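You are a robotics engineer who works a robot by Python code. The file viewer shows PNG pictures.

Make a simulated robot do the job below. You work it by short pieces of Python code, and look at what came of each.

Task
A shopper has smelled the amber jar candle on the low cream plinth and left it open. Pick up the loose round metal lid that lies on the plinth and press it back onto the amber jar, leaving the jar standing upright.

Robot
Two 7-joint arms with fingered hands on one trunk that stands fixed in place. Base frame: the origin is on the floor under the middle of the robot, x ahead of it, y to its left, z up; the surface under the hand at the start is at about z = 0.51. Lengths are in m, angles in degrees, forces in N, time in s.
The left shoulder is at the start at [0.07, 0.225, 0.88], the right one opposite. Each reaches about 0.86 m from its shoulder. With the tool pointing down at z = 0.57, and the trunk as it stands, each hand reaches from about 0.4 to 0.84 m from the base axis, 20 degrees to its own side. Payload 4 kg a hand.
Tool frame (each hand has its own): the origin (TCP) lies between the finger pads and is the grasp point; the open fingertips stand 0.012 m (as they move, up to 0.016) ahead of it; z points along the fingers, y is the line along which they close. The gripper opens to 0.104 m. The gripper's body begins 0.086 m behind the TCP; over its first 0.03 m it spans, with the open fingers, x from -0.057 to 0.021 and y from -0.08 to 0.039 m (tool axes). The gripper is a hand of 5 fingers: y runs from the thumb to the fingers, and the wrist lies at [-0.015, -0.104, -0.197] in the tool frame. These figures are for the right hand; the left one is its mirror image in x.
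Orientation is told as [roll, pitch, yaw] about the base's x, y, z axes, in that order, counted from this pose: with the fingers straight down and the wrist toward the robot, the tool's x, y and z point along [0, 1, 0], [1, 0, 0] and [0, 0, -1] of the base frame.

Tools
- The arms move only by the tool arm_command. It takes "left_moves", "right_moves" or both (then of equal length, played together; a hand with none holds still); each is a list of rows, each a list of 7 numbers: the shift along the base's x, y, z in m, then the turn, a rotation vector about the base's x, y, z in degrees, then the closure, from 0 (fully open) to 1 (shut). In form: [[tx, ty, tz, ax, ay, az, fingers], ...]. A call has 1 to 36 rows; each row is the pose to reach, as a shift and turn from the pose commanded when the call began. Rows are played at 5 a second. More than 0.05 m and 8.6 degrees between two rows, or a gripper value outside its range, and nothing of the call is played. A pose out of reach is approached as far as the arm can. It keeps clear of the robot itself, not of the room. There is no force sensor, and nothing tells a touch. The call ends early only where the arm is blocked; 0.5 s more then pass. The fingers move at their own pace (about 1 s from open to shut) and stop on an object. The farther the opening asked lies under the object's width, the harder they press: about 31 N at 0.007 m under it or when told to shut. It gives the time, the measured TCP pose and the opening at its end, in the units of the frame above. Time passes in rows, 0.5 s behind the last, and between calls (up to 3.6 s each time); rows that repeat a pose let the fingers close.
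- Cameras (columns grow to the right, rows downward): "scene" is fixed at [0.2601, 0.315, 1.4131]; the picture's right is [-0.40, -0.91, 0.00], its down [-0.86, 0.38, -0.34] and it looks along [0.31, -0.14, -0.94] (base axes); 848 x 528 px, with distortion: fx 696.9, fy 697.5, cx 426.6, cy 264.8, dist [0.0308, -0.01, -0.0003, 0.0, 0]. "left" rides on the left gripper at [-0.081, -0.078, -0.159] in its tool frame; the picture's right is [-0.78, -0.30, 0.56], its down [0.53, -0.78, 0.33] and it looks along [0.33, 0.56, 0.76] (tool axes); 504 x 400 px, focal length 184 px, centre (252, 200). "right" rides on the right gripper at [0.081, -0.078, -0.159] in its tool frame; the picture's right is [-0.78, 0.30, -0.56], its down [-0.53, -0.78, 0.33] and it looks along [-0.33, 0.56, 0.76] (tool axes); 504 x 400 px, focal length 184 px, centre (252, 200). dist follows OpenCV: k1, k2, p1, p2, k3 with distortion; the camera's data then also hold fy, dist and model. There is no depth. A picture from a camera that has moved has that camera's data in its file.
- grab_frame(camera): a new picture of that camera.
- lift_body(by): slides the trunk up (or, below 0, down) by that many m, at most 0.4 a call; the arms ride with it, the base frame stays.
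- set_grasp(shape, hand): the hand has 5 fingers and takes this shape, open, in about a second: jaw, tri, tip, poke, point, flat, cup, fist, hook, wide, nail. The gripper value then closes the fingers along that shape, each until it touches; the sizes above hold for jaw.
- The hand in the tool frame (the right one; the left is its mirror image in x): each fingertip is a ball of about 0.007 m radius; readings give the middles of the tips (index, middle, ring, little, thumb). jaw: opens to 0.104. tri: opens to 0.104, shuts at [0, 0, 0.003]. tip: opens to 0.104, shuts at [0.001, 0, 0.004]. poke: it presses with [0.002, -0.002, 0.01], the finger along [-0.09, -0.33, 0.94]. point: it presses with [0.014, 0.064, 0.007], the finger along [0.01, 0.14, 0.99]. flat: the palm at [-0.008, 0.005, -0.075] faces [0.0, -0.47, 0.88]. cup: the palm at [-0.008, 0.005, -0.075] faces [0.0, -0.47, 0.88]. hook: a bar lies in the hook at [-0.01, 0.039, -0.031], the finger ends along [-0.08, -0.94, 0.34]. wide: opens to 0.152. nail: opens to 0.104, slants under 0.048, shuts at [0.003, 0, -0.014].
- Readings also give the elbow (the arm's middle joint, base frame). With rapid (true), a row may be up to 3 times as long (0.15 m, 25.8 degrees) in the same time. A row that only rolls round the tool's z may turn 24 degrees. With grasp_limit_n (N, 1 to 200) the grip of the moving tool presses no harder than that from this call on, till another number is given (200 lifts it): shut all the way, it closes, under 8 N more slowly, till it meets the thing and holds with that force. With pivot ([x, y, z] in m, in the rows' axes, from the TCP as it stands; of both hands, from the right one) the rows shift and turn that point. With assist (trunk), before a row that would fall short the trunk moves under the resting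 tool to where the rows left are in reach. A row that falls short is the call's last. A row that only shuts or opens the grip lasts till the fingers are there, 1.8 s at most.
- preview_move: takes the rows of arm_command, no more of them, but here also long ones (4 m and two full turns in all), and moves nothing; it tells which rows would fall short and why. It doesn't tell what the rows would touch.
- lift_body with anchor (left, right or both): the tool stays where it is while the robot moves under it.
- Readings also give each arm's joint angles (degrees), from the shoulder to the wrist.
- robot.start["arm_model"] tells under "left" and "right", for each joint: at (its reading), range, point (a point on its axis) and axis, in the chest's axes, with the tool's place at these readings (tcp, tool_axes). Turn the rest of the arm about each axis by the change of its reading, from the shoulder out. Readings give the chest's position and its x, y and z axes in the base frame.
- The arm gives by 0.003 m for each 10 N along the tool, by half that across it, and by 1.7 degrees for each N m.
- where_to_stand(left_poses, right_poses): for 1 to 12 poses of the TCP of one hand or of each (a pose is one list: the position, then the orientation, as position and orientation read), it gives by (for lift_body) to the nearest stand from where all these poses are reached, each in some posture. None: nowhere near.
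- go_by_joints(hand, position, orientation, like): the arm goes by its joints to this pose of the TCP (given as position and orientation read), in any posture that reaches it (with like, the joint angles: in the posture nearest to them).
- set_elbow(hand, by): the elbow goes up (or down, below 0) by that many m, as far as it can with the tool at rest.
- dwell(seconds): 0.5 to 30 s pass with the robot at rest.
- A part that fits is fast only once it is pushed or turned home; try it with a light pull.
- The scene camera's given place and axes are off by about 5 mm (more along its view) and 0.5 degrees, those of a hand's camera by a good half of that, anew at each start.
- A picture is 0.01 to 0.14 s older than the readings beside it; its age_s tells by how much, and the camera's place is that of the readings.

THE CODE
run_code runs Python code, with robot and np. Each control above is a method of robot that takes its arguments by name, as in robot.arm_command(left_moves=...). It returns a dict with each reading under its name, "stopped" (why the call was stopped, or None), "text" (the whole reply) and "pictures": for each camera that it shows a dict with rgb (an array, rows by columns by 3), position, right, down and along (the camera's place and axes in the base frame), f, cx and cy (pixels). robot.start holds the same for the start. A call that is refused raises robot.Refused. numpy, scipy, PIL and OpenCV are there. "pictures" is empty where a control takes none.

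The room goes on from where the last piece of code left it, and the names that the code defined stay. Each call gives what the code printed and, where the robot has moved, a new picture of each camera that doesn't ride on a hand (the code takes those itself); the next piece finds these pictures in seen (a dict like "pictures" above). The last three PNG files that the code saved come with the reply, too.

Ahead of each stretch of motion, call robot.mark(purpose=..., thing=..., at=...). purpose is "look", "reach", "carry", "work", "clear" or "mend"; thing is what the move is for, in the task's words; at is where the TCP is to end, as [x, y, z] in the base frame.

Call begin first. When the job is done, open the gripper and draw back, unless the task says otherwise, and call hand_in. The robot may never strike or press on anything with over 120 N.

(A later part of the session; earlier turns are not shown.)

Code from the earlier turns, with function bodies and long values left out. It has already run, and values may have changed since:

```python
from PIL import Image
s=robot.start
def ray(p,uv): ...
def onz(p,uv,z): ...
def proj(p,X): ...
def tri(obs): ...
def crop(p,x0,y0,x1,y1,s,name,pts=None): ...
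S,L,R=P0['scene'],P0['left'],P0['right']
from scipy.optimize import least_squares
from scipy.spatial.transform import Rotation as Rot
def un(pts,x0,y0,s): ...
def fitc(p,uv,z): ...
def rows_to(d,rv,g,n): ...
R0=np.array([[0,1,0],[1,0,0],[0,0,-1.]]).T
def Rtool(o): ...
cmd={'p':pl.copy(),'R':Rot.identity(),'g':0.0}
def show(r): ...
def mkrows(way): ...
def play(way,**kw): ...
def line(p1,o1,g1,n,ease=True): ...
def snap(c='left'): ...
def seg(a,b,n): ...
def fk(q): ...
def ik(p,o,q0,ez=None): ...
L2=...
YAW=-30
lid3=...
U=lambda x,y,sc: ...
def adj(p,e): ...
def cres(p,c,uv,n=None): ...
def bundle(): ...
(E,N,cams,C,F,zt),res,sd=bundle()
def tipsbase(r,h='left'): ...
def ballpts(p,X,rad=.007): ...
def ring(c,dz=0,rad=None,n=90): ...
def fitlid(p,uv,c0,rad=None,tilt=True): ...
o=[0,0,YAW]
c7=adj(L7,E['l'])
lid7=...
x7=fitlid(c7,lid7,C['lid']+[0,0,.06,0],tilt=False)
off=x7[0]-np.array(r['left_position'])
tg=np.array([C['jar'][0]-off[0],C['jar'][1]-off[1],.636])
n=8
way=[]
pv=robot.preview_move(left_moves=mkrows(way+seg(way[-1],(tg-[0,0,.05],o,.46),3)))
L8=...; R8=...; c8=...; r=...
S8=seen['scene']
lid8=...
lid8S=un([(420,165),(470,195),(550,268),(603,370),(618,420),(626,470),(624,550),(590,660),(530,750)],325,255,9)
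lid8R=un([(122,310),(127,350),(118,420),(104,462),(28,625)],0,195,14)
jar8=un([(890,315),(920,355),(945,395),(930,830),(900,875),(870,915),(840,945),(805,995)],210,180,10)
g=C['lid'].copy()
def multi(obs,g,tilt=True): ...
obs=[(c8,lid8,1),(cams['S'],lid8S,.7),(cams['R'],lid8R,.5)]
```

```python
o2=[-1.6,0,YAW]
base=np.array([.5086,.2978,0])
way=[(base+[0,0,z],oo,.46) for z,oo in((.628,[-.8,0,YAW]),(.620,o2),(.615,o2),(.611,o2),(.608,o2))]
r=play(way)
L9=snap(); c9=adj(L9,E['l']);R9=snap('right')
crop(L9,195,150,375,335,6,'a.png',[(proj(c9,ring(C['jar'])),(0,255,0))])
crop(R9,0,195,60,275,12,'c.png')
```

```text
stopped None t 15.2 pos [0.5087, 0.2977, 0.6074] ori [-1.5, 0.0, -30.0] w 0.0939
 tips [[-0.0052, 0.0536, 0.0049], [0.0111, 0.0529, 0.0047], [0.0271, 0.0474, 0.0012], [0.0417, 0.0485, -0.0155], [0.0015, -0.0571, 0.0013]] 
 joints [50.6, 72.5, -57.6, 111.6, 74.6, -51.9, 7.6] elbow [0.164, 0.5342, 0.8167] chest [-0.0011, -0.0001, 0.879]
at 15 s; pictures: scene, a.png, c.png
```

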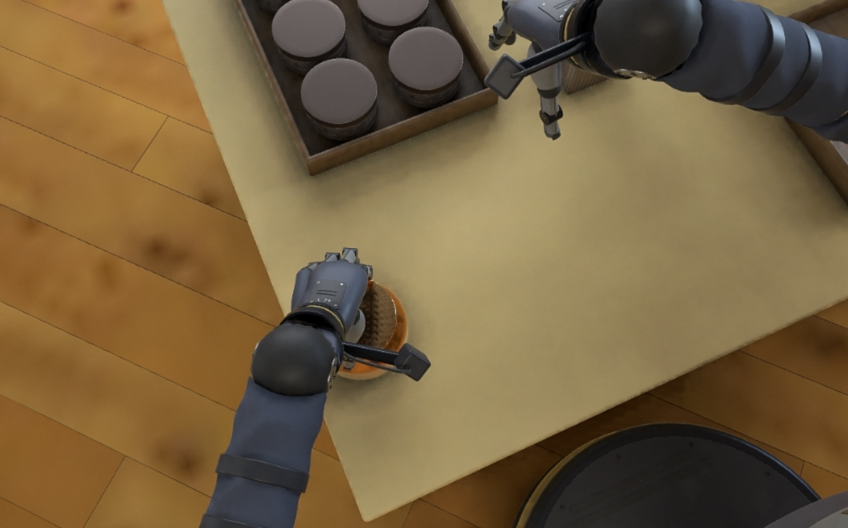

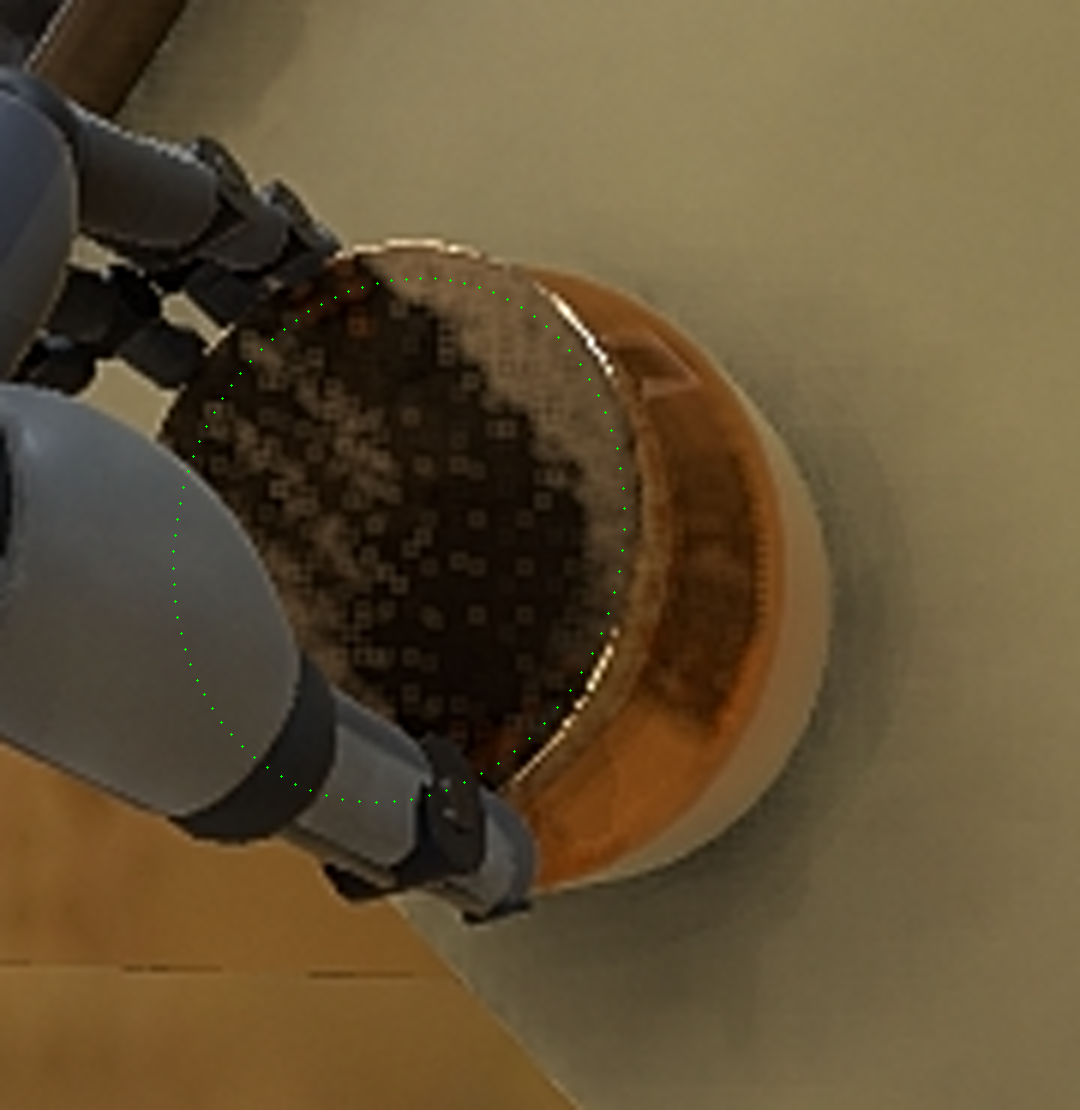

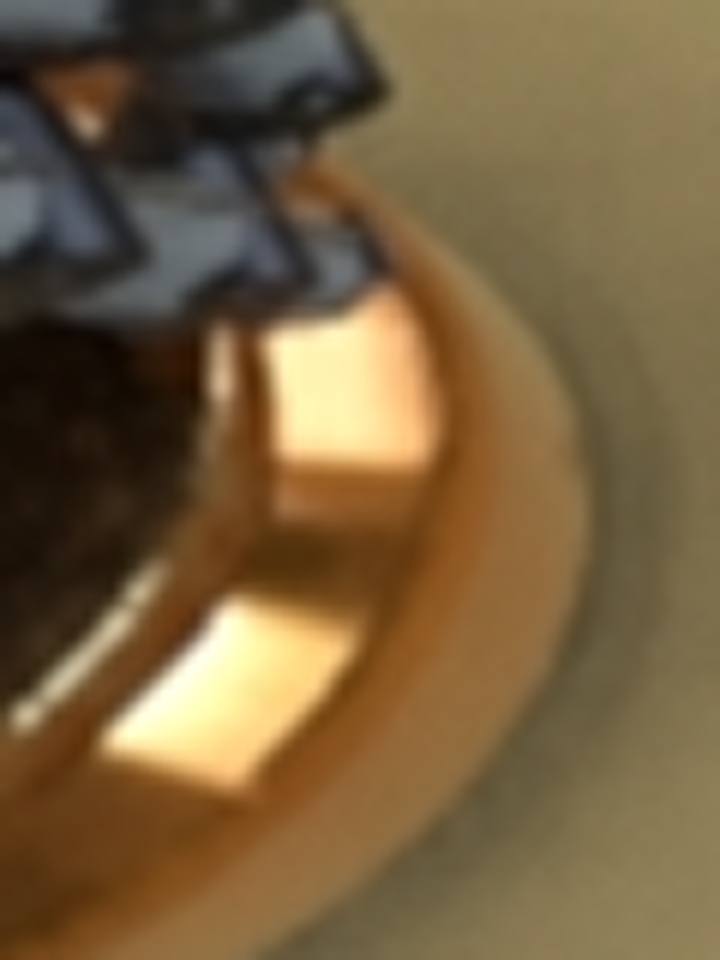

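```python
robot.mark(purpose='work',thing='press the lid home on the amber jar',at=[.5086,.298,.602])
base=np.array([.5086,.2982,0])
way=[(base+[0,0,z],o2,.46) for z in(.605,.602,.599,.596)]
r=play(way)
L10=snap(); c10=adj(L10,E['l']);R10=snap('right')
print(tipsbase(r))
crop(L10,195,150,375,335,6,'a.png',[(proj(c10,ring(C['jar'])),(0,255,0))])
crop(R10,0,195,60,275,12,'c.png')
```

```text
stopped None t 16.5 pos [0.5092, 0.297, 0.6036] ori [-1.2, -0.6, -30.0] w 0.0937
 tips [[-0.0051, 0.0525, 0.0049], [0.0105, 0.0523, 0.0046], [0.0271, 0.0474, 0.0012], [0.0417, 0.0485, -0.0155], [0.0003, -0.0575, 0.0018]] 
 joints [49.9, 72.3, -57.7, 111.5, 73.7, -50.8, 7.7] elbow [0.1666, 0.5323, 0.8153] chest [-0.0009, -0.0005, 0.8793]
[[0.5521 0.2662 0.5994]
 [0.5597 0.2798 0.5993]
 [0.5638 0.2967 0.6023]
 [0.5721 0.3092 0.6187]
 [0.4596 0.326  0.6012]]
at 16 s; pictures: scene, a.png, c.png
```

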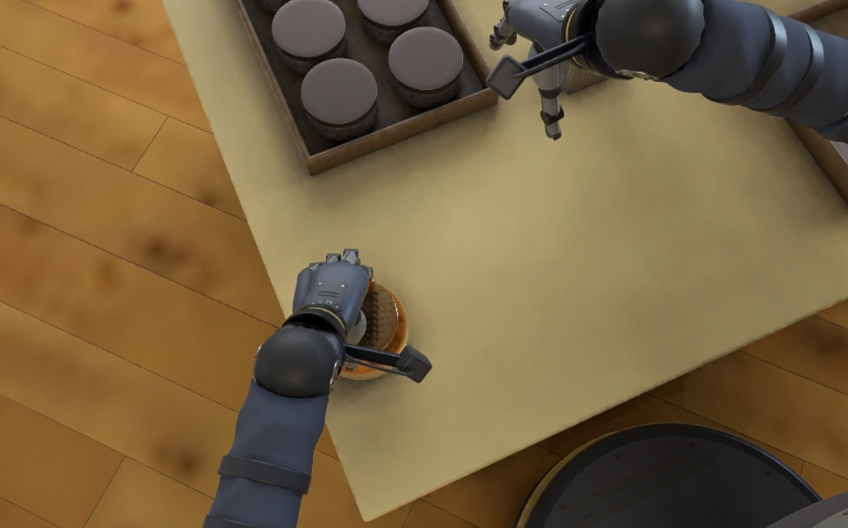

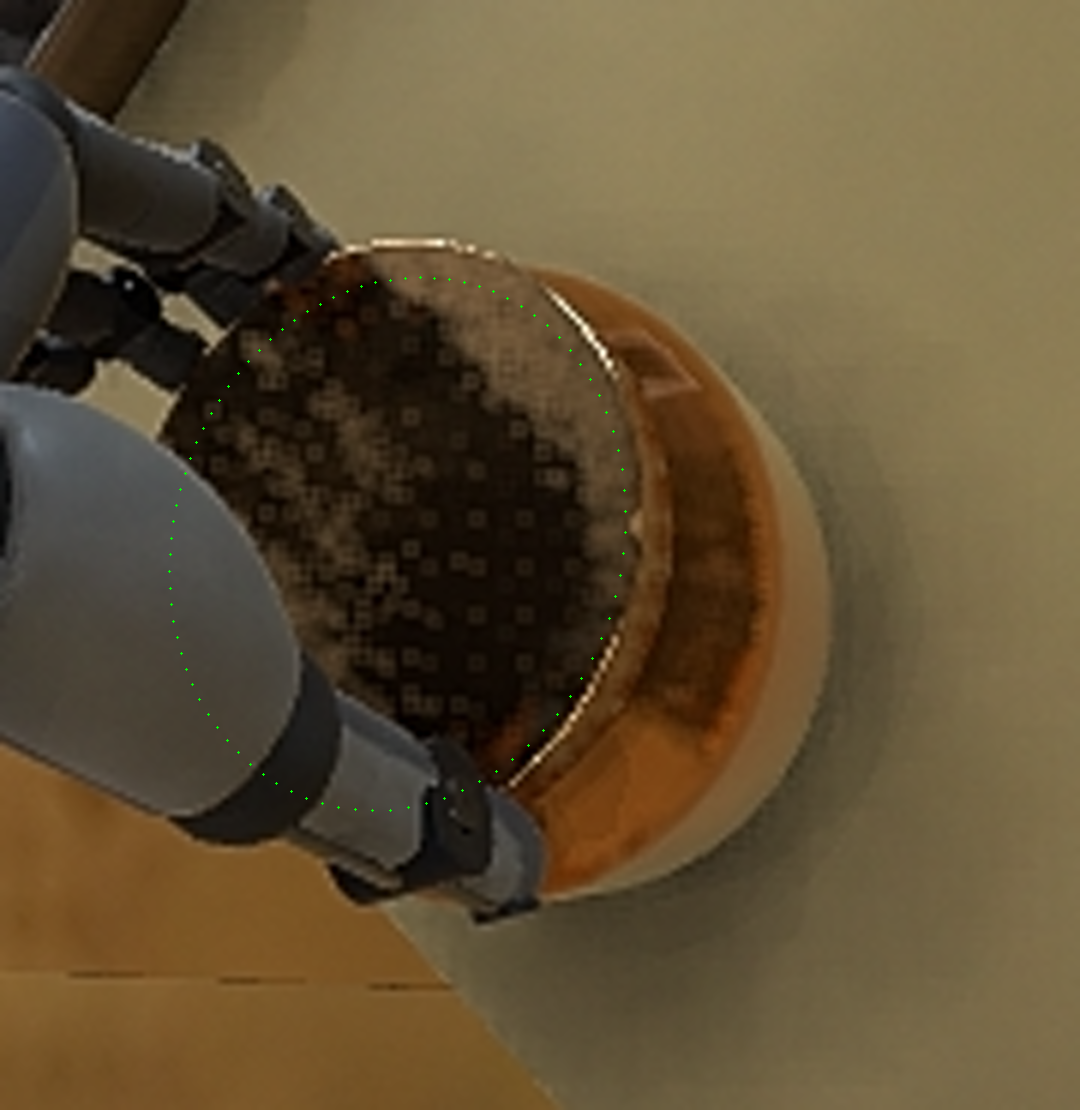

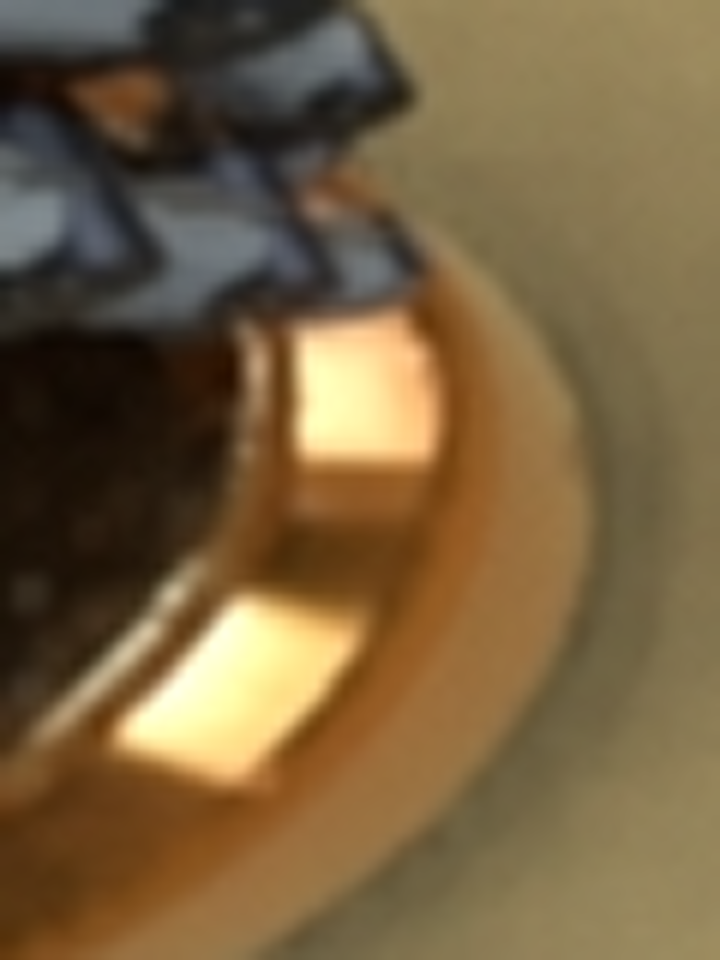

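```python
def autoedge(p,c,tilt=(0,0),thr=150,win=2.5):
    # sub-pixel bright ridge along the lid's top edge
    from scipy.ndimage import map_coordinates
    im=p['rgb'].astype(float).mean(2)
    P=ring(c,n=181)[:-1];P[:,2]+=tilt[0]*(P[:,0]-c[0])+tilt[1]*(P[:,1]-c[1])
    Q=proj(p,P);t=np.roll(Q,-1,0)-np.roll(Q,1,0);t/=np.linalg.norm(t,axis=1,keepdims=True);nn=np.c_[t[:,1],-t[:,0]]
    ss=np.linspace(-win,win,51);out=[]
    for q,n_ in zip(Q,nn):
        v=map_coordinates(im,[(q[1]+ss*n_[1]),(q[0]+ss*n_[0])],order=3);i=v.argmax()
        if v[i]>thr and 3<i<47 and v[i]-max(v[0],v[-1])>30: out.append(q+ss[i]*n_)
    return np.array(out)
for nm,cc,z in(('8',c8,.637),('9',c9,.608),('10',c10,.6045)):
    g=np.array([.5096,.2997,z,.0499])
    e=autoedge(cc,g)
    man=lid8[:4]
    print(nm,len(e),fitlid(cc,np.vstack([e,man]),g),fitlid(cc,np.vstack([e,man]),g,tilt=False)[0])
g=np.array([.5096,.2997,.6045,.0499])
crop(L10,210,180,345,305,9,'a.png',[(e,(0,255,0)),(man,(255,0,0))])
crop(seen['scene'],325,255,425,390,9,'b.png',[(proj(cams['S'],ring(g)),(0,255,0))])
crop(R10,0,195,60,275,12,'c.png',[(proj(cams['R'],ring(g)),(0,255,0)),(proj(cams['R'],ring(g,-.013)),(0,0,255))])
```

```text
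8 26 (array([ 0.5097,  0.3002,  0.637 , -0.0027,  0.0072]), np.float64(0.1656346601118841), array([0.001 , 0.0002, 0.0019, 0.0169, 0.0054])) [0.5098 0.3002 0.6366]
9 30 (array([ 0.5093,  0.3004,  0.6072, -0.0083,  0.0076]), np.float64(0.2964768151187409), array([0.0018, 0.0003, 0.0033, 0.0299, 0.0083])) [0.5097 0.3004 0.6063]
10 28 (array([ 0.511 ,  0.2998,  0.6037,  0.004 , -0.0045]), np.float64(0.18088881578646163), array([0.0008, 0.0001, 0.0015, 0.0147, 0.0057])) [0.5108 0.2999 0.6041]
at 16 s; pictures: a.png, b.png, c.png
```

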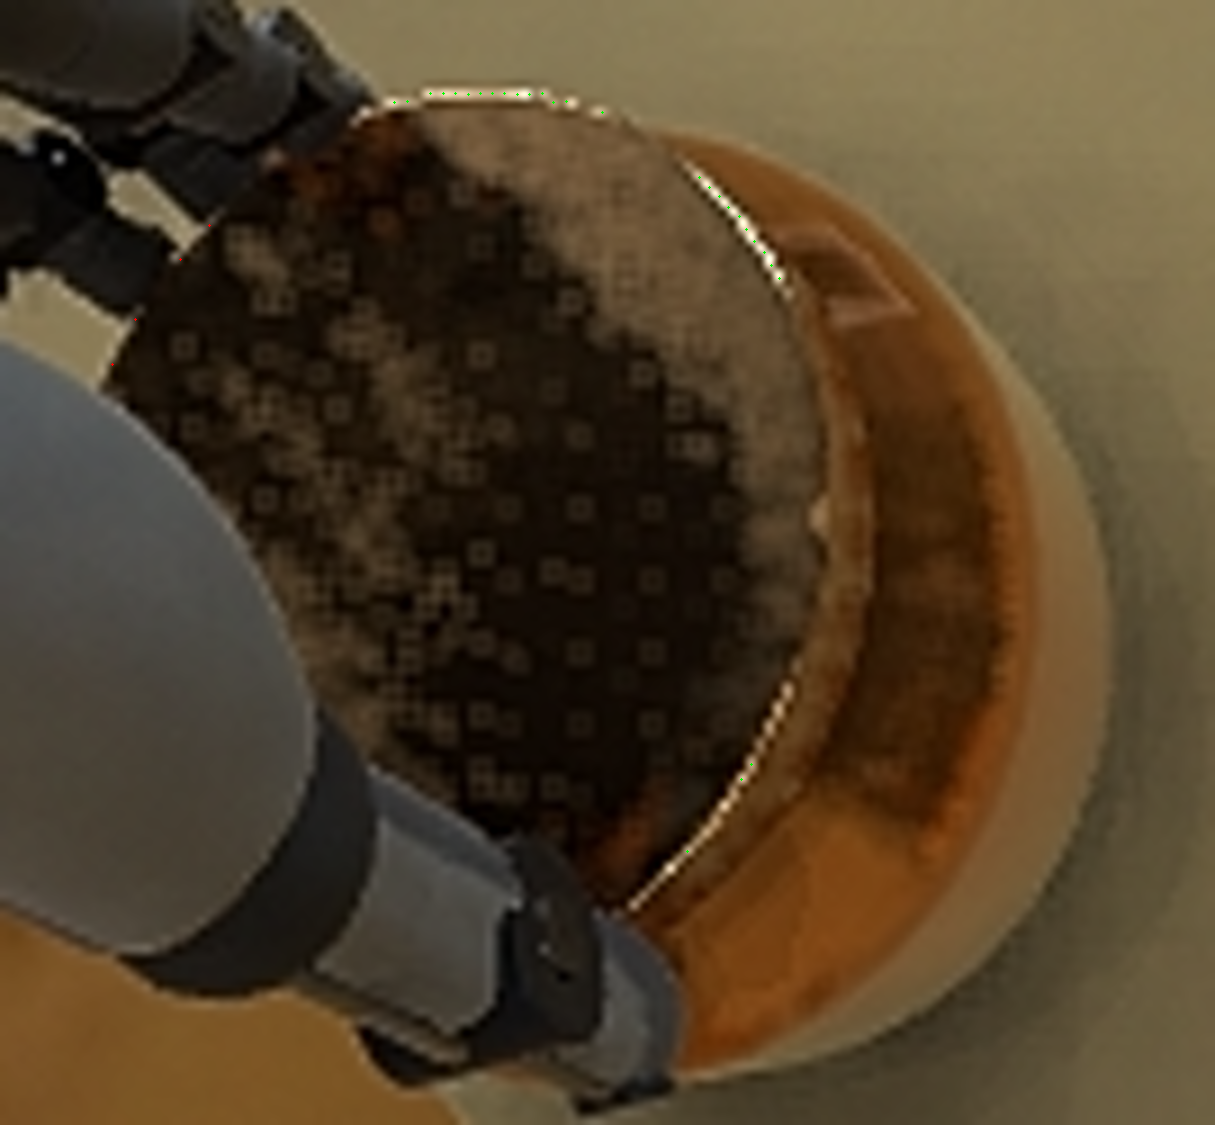

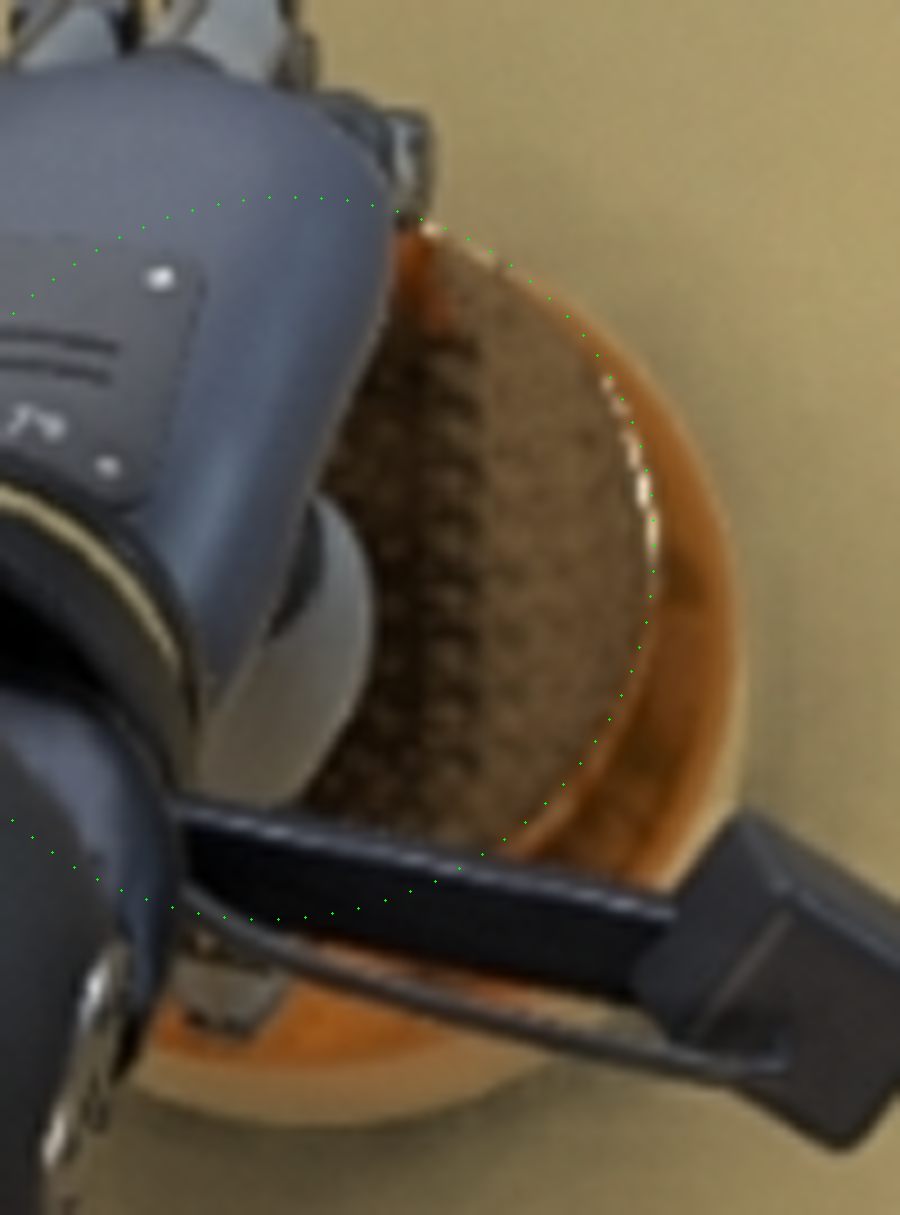

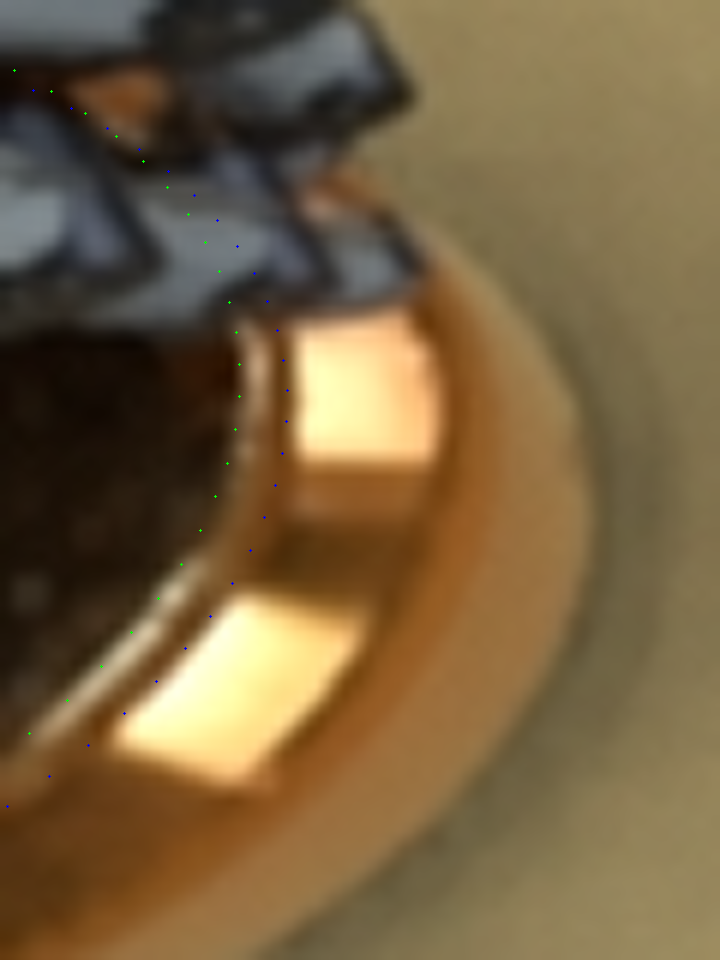

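```python
way=[(base+[0,0,z],o2,.46) for z in(.594,.592,.590)]
r=play(way)
L11=snap(); c11=adj(L11,E['l']);R11=snap('right')
print(tipsbase(r))
e=autoedge(c11,g);print(len(e),fitlid(c11,e,g,tilt=False))
crop(L11,195,150,375,335,6,'a.png',[(proj(c11,ring(g)),(0,255,0))])
crop(R11,0,195,60,275,12,'c.png',[(proj(cams['R'],ring(g)),(0,255,0)),(proj(cams['R'],ring(g,-.013)),(0,0,255))])
```

```text
stopped None t 17.5 pos [0.508, 0.298, 0.6025] ori [-1.0, -0.6, -29.9] w 0.0934
 tips [[-0.0062, 0.0528, 0.0046], [0.0115, 0.0529, 0.0032], [0.028, 0.0484, 0.0003], [0.0417, 0.0485, -0.0155], [0.0003, -0.0561, 0.0014]] 
 joints [49.6, 72.2, -57.8, 111.5, 73.2, -50.6, 8.0] elbow [0.1669, 0.5323, 0.8124] chest [-0.0014, -0.0002, 0.8802]
[[0.5507 0.2662 0.5986]
 [0.5596 0.2815 0.5997]
 [0.5639 0.2981 0.6022]
 [0.5708 0.3103 0.6178]
 [0.4595 0.3262 0.6005]]
38 (array([0.5089, 0.3002, 0.6048]), np.float64(0.23080760923489851), array([0.0002, 0.0001, 0.0003]))
at 17 s; pictures: scene, a.png, c.png
```

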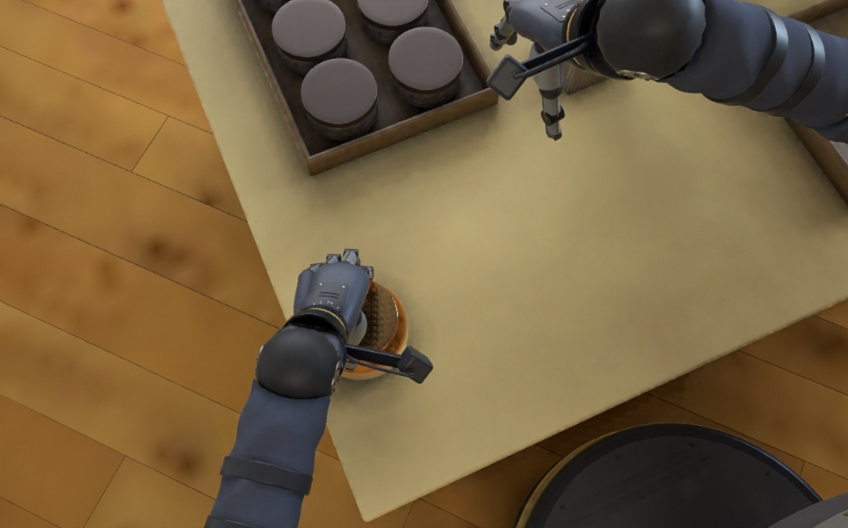

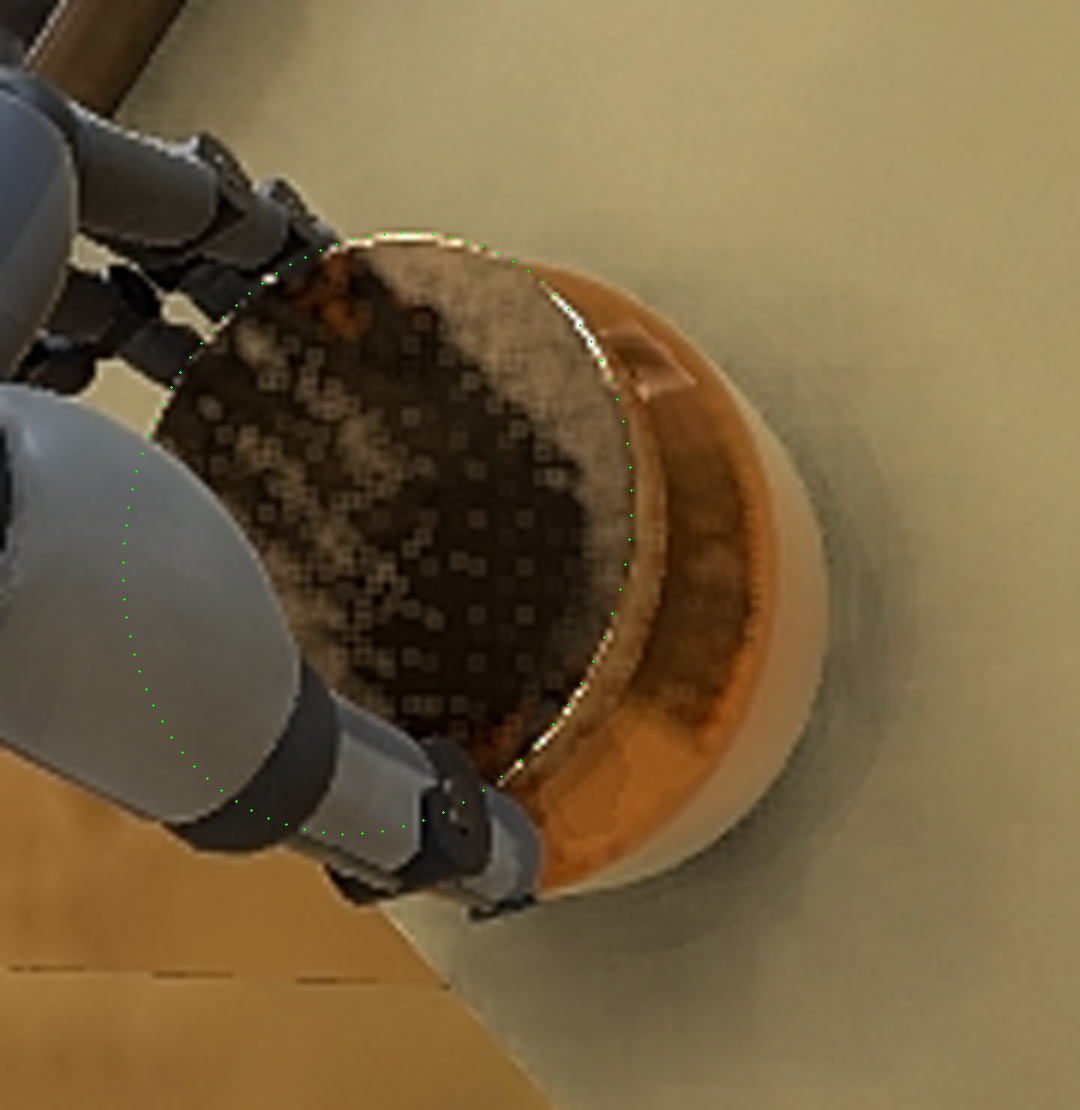

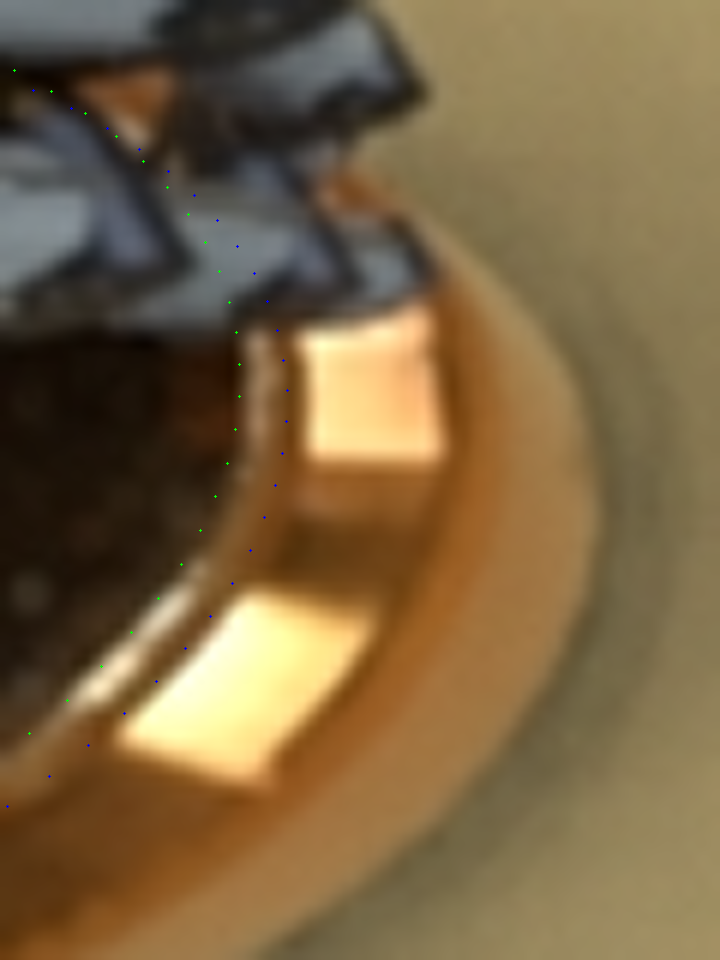

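```python
jc=C['jar'][:2]
def rz(p,uv,zs):
    return [np.round(np.mean(np.linalg.norm(onz(p,uv,z)[:,:2]-jc,axis=1)),4) for z in zs]
zs=np.arange(.582,.607,.002);print(zs)
cre8=un([(1000,440),(1035,520),(1052,620),(1045,740),(1005,858),(950,920),(900,962)],210,180,10)
creR=un([(280,330),(315,420),(328,520),(315,610),(265,700),(200,785),(130,870)],0,195,14)
cre2=un([(1620,260),(1680,380),(1700,500),(1695,620),(1640,760)],240,245,10)-[100,0]
print('crease L8',np.array(rz(c8,cre8,zs)));print('crease R ',np.array(rz(cams['R'],creR,zs)));print('crease L2',np.array(rz(cams['L2'],cre2,zs)))
# rim: outer silhouette on the far side, and inner edge on the near side
out1=un([(98,430),(108,340),(150,255),(220,185),(300,143),(380,128)],265,170,10)
out0=un([(118,690),(165,620),(230,566),(300,533),(370,525)],325,70,8)
out2=un([(82,335),(110,262),(165,195),(220,142)],240,245,10)
print('far outer L1',np.array(rz(cams['L1'],out1,zs)));print('far outer L0',np.array(rz(cams['L0'],out0,zs)));print('far outer L2',np.array(rz(cams['L2'],out2,zs)))
in1=un([(612,390),(590,475),(540,540),(470,595),(400,622),(320,626)],265,170,10)
in2=un([(560,270),(610,370),(638,490),(635,590),(600,710),(545,780)],240,245,10)
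inR=un([(60,245),(85,310),(88,370),(65,435),(20,500)],0,180,7)
print('near inner L1',np.array(rz(cams['L1'],in1,zs)));print('near inner L2',np.array(rz(cams['L2'],in2,zs)));print('near inner R ',np.array(rz(cams['R'],inR,zs)))
crop(R,0,195,60,275,14,'c.png',[(proj(cams['R'],ring([*jc,.601,.048],n=200)),(0,255,0)),(proj(cams['R'],ring([*jc,.588,.048],n=200)),(0,0,255))])
crop(L2,240,245,340,345,11,'b.png',[(proj(cams['L2'],ring([*jc,.601,.048])),(0,255,0)),(proj(cams['L2'],ring([*jc,.588,.048])),(0,0,255))])
```

```text
[0.582 0.584 0.586 0.588 0.59  0.592 0.594 0.596 0.598 0.6   0.602 0.604 0.606]
crease L8 [0.0461 0.0466 0.0471 0.0476 0.0481 0.0486 0.0491 0.0496 0.0501 0.0507 0.0512 0.0517 0.0522]
crease R  [0.0477 0.0482 0.0488 0.0493 0.0499 0.0504 0.051  0.0515 0.0521 0.0527 0.0532 0.0538 0.0544]
crease L2 [0.0459 0.0464 0.047  0.0475 0.048  0.0486 0.0491 0.0497 0.0502 0.0508 0.0513 0.0519 0.0525]
far outer L1 [0.0575 0.0563 0.0551 0.0539 0.0527 0.0515 0.0504 0.0492 0.048  0.0469 0.0457 0.0446 0.0435]
far outer L0 [0.0579 0.0566 0.0554 0.0541 0.0529 0.0517 0.0505 0.0492 0.048  0.0468 0.0457 0.0445 0.0433]
far outer L2 [0.0568 0.0557 0.0546 0.0535 0.0524 0.0514 0.0503 0.0493 0.0482 0.0472 0.0462 0.0452 0.0443]
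near inner L1 [0.0385 0.039  0.0395 0.0401 0.0406 0.0412 0.0417 0.0423 0.0429 0.0434 0.044  0.0446 0.0452]
near inner L2 [0.0386 0.0391 0.0395 0.04   0.0406 0.0411 0.0416 0.0421 0.0427 0.0432 0.0438 0.0443 0.0449]
near inner R  [0.0392 0.0397 0.0402 0.0407 0.0412 0.0417 0.0423 0.0428 0.0434 0.0439 0.0445 0.045  0.0456]
at 17 s; pictures: c.png, b.png
```

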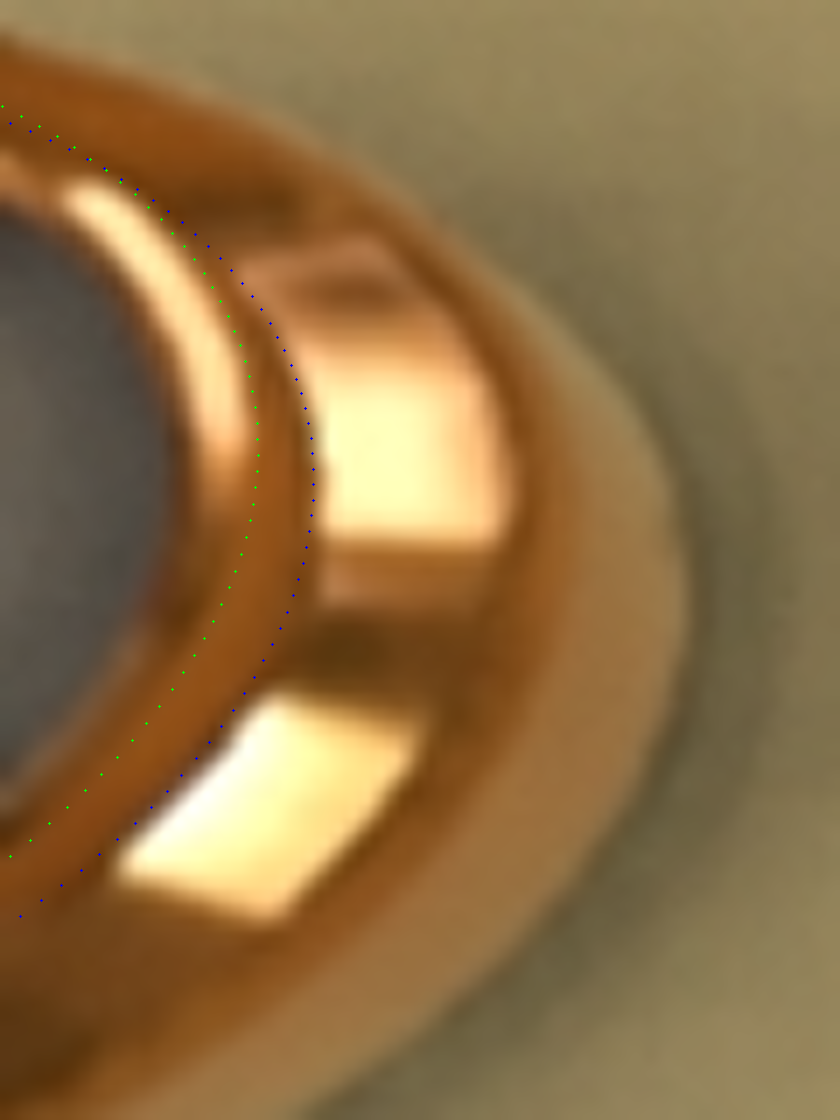

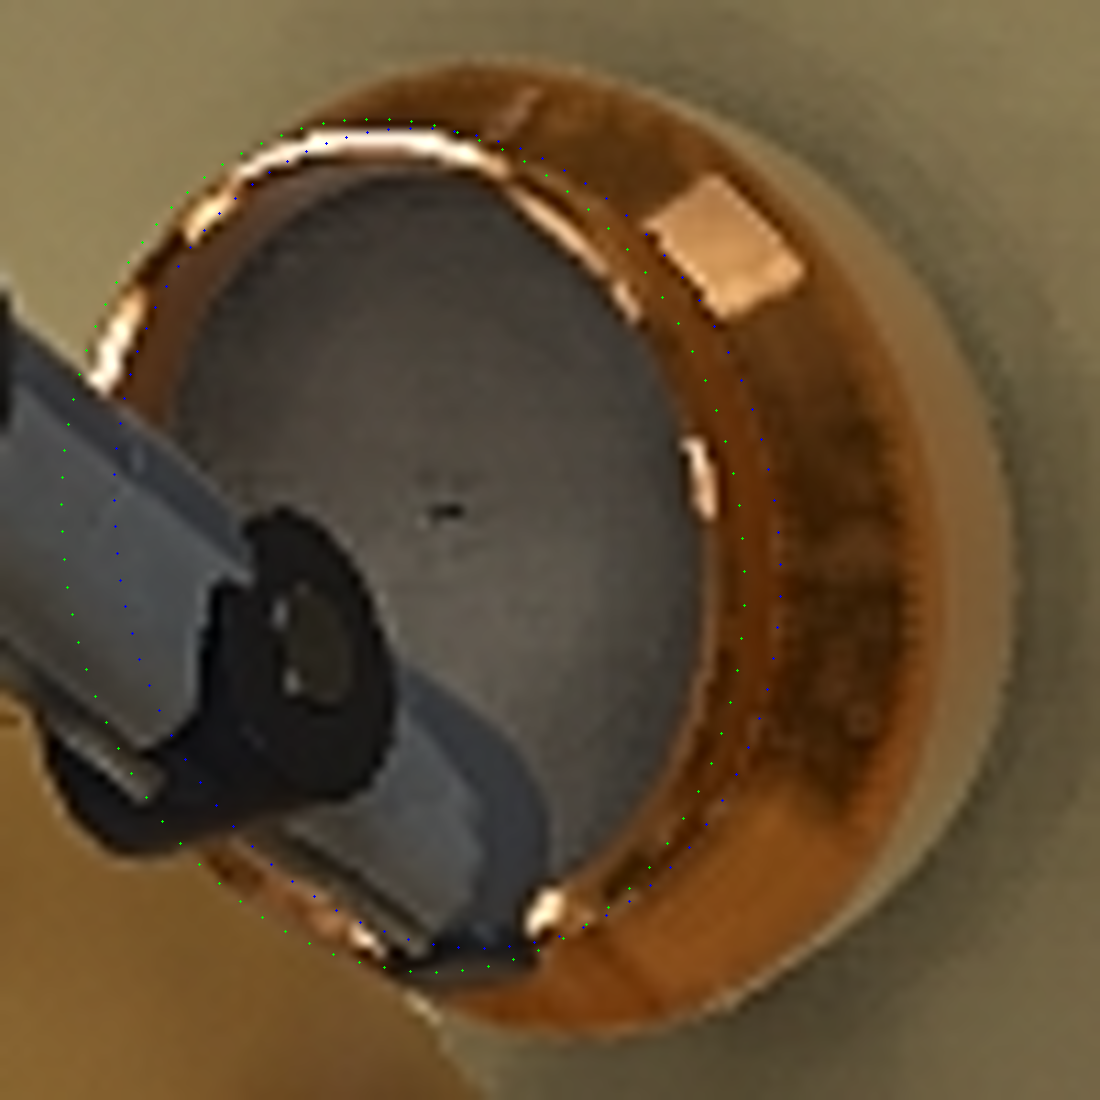

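```python
way=[(base+[0,0,z],o2,.46) for z in(.596,.601,.604,.606)]
r=play(way)
L12=snap(); c12=adj(L12,E['l']);R12=snap('right')
e=autoedge(c12,g);print(len(e),fitlid(c12,e,g,tilt=False))
crop(L12,195,150,375,335,6,'a.png',[(proj(c12,ring(g)),(0,255,0))])
ims=[crop(p,0,200,55,270,9,None,[(proj(cams['R'],ring(g)),(0,255,0))]) for p in(R9,R10,R11,R12)]
Image.fromarray(np.hstack(ims)).save('c.png')
```

```text
stopped None t 18.6 pos [0.5065, 0.2997, 0.6042] ori [-1.7, 0.1, -30.1] w 0.0943
 tips [[-0.0059, 0.0544, 0.0042], [0.0116, 0.054, 0.0039], [0.0277, 0.0488, 0.0016], [0.0417, 0.0485, -0.0155], [-0.0002, -0.0555, 0.0024]] 
 joints [52.8, 73.1, -60.4, 111.8, 75.0, -51.1, 7.8] elbow [0.1674, 0.5361, 0.8175] chest [0.0015, 0.0, 0.8755]
23 (array([0.5092, 0.2997, 0.6053]), np.float64(0.24834385796992775), array([0.0002, 0.0001, 0.0004]))
at 19 s; pictures: scene, a.png, c.png
```

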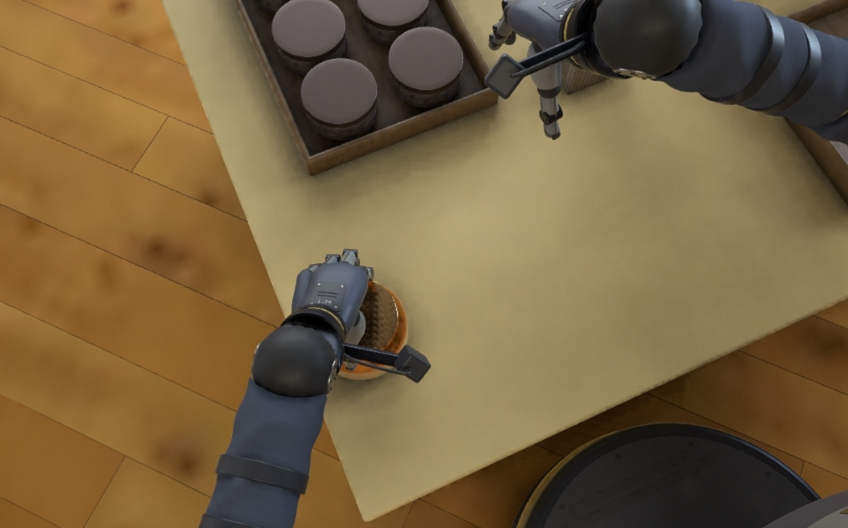

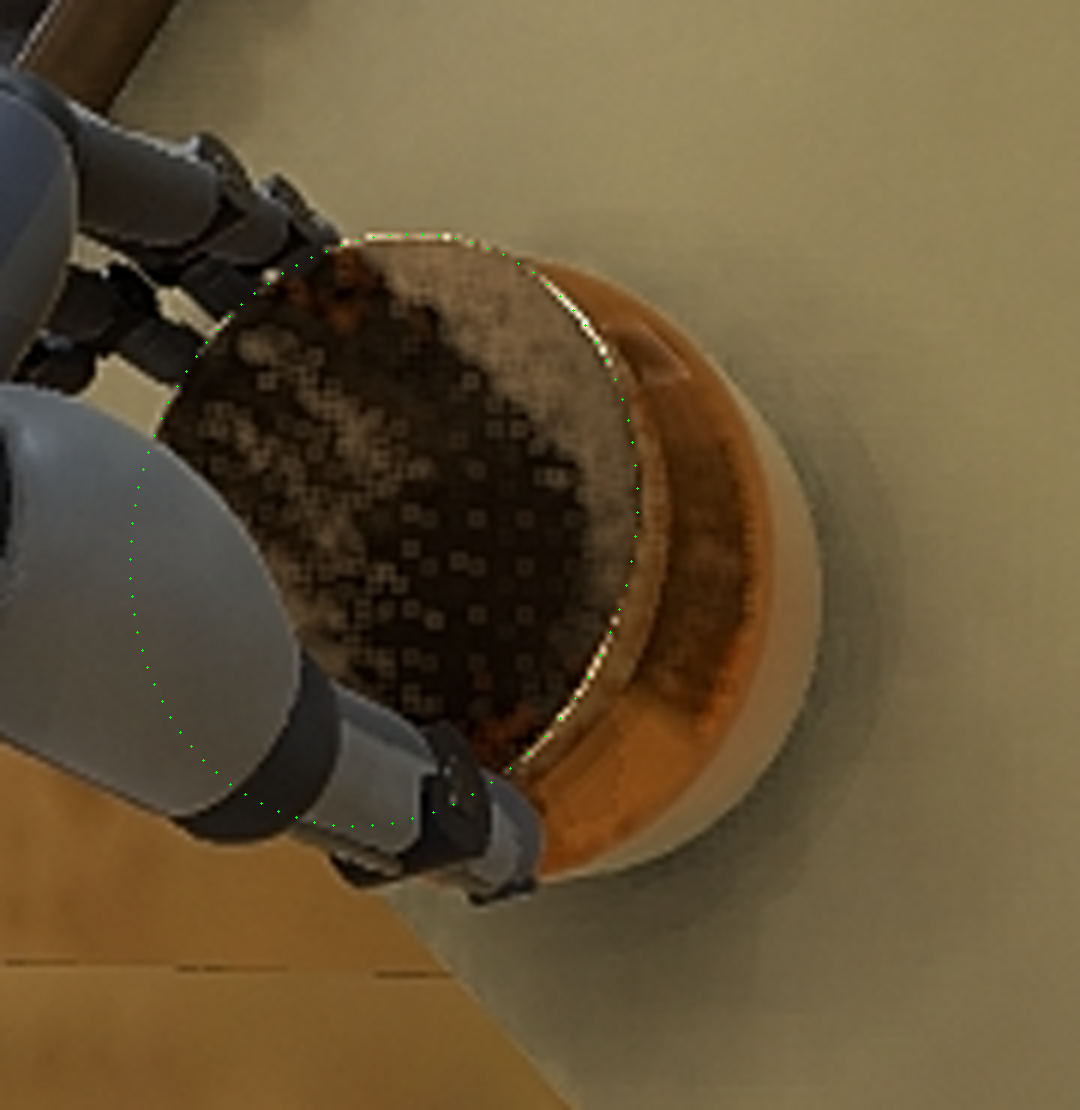

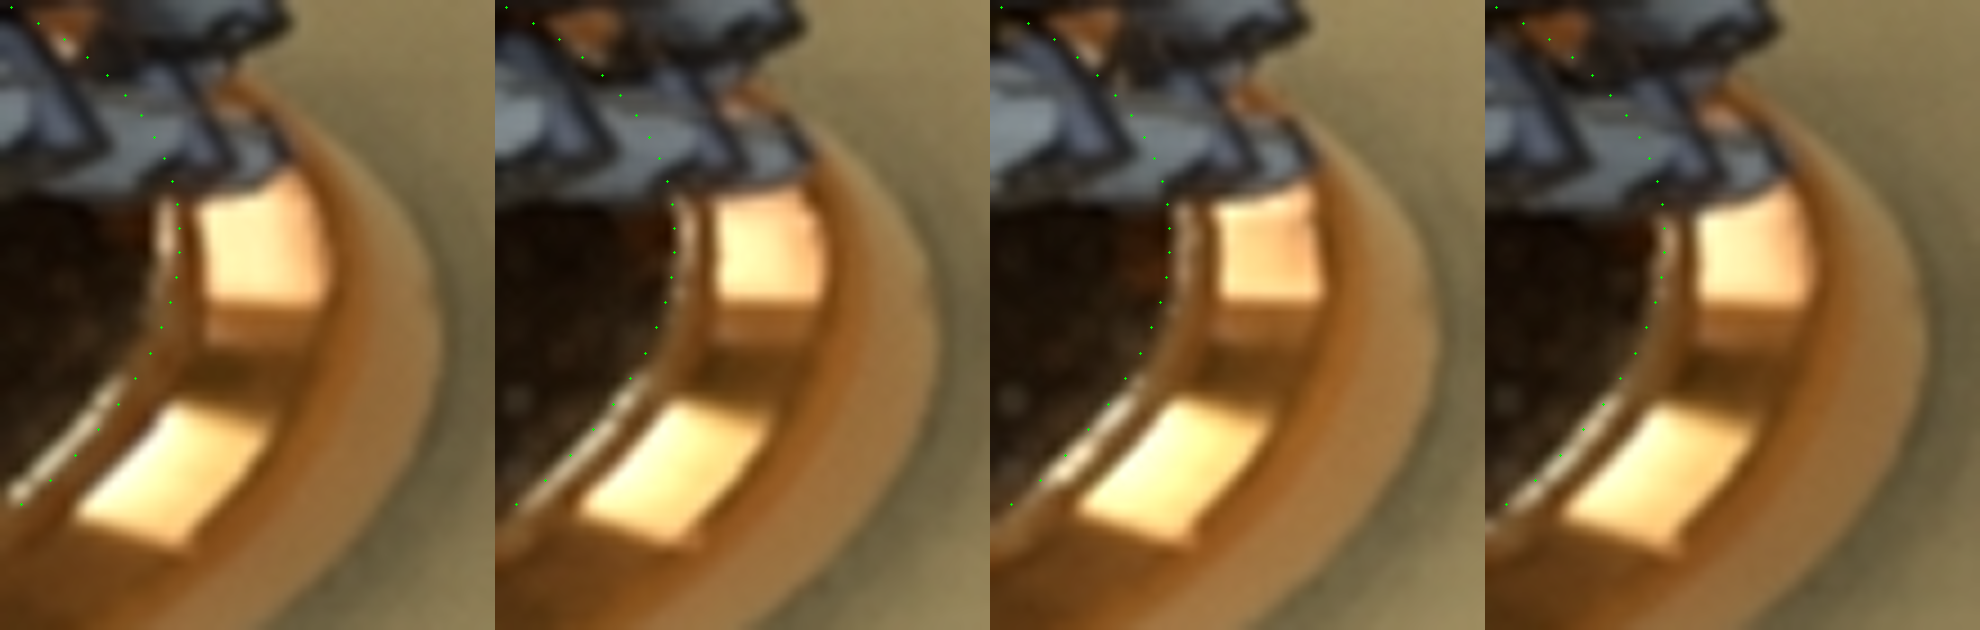

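```python
def camM(p): return np.c_[p['right'],p['down'],p['along']]
# tool pose from the camera's given pose, by the fixed mount found at rest
Mm=Rtool(s['left_orientation']).T@camM(L); tm=Rtool(s['left_orientation']).T@(L['position']-np.array(s['left_position']))
def tcp_of(p):
    Rt=camM(p)@np.linalg.inv(Mm); return p['position']-Rt@tm, Rot.from_matrix(Rt@R0.T).as_euler('xyz',degrees=True)
L13=snap();R13=snap('right');S13=snap('scene')
for n_,p in(('8',L8),('9',L9),('10',L10),('11',L11),('12',L12),('13',L13)):print(n_,*tcp_of(p))
for n_,p in(('0',R),('9',R9),('10',R10),('11',R11),('12',R12),('13',R13)):print(n_,p['position'],p['along'])
c13=adj(L13,E['l']);e=autoedge(c13,g);print(len(e),fitlid(c13,e,g,tilt=False))
from scipy.ndimage import map_coordinates
def prof(p):
    im=p['rgb'].astype(float).mean(2)
    x=np.arange(10,58,.1);v=np.mean([map_coordinates(im,[np.full_like(x,y),x],order=3) for y in(225,226,227,228)],0)
    m=x<23;hl=x[m][v[m].argmax()]
    v2=np.mean([map_coordinates(p['rgb'][...,0].astype(float)-p['rgb'][...,1],[np.full_like(x,y),x],order=1) for y in range(234,241)],0)
    m=x>43;lv=(v2[(x>44)&(x<46)].mean()+v2[x>53].mean())/2;sil=x[m][np.argmax(v2[m]<lv)]
    return round(hl,2),round(sil,2),round(sil-hl,2)
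for n_,p in(('9',R9),('10',R10),('11',R11),('12',R12),('13',R13)):print(n_,prof(p))
```

```text
8 [0.5096 0.2985 0.6377] [ -0.1481  -0.0114 -29.9271]
9 [0.5093 0.299  0.6075] [ -1.5236  -0.1643 -29.911 ]
10 [0.5108 0.2988 0.6048] [ -1.2019  -0.6593 -29.8805]
11 [0.5089 0.299  0.6027] [ -0.939   -0.5942 -29.7666]
12 [0.5081 0.2996 0.6055] [ -1.537   -0.0203 -29.8956]
13 [0.5081 0.2996 0.6055] [ -1.537   -0.0203 -29.8956]
0 [0.5298 0.1306 0.9573] [ 0.5552 -0.3328 -0.7622]
9 [0.5299 0.1308 0.9572] [ 0.5551 -0.3329 -0.7622]
10 [0.5297 0.1297 0.9573] [ 0.5562 -0.3314 -0.7621]
11 [0.5272 0.1305 0.9581] [ 0.5584 -0.3306 -0.7608]
12 [0.5307 0.1322 0.9568] [ 0.5542 -0.3325 -0.7631]
13 [0.5307 0.1322 0.9568] [ 0.5542 -0.3325 -0.7631]
22 (array([0.5092, 0.2997, 0.6051]), np.float64(0.2511184909907128), array([0.0003, 0.0001, 0.0005]))
9 (np.float64(23.0), np.float64(48.1), np.float64(25.1))
10 (np.float64(21.0), np.float64(48.2), np.float64(27.2))
11 (np.float64(21.3), np.float64(48.7), np.float64(27.4))
12 (np.float64(20.0), np.float64(48.0), np.float64(28.0))
13 (np.float64(20.0), np.float64(48.2), np.float64(28.2))
at 19 s; pictures: none, as the robot has not moved
```

```python
way=[(base+[0,0,z],o2,.46) for z in(.6075,.609)]
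r=play(way)
L14=snap(); c14=adj(L14,E['l']);R14=snap('right')
print(tcp_of(L14),R14['position'],prof(R14))
e=autoedge(c14,g+[0,0,.002,0]);print(len(e),fitlid(c14,e,g,tilt=False))
ims=[crop(p,270,180,345,310,7,None) for p in(L9,L10,L14)]
Image.fromarray(np.hstack(ims)).save('a.png')
ims=[crop(p,0,200,55,270,9,None,[(proj(cams['R'],ring(g)),(0,255,0))]) for p in(R9,R10,R12,R14)]
Image.fromarray(np.hstack(ims)).save('c.png')
```

```text
stopped None t 19.4 pos [0.5072, 0.2986, 0.6071] ori [-1.7, 0.5, -30.0] w 0.094
 tips [[-0.0059, 0.0544, 0.0042], [0.0116, 0.054, 0.0039], [0.0277, 0.0472, 0.0008], [0.0417, 0.0485, -0.0155], [-0.0008, -0.0537, 0.0027]] 
 joints [53.2, 72.8, -60.2, 111.8, 75.1, -52.1, 8.0] elbow [0.1675, 0.5368, 0.8191] chest [0.0015, 0.0, 0.8757]
(array([0.5079, 0.2986, 0.6077]), array([ -1.5244,   0.5218, -29.9205])) [0.5306 0.1325 0.9567] (np.float64(20.0), np.float64(49.2), np.float64(29.2))
23 (array([0.5082, 0.2989, 0.6069]), np.float64(0.16550137189358188), array([0.0002, 0.0001, 0.0004]))
at 19 s; pictures: scene, a.png, c.png
```

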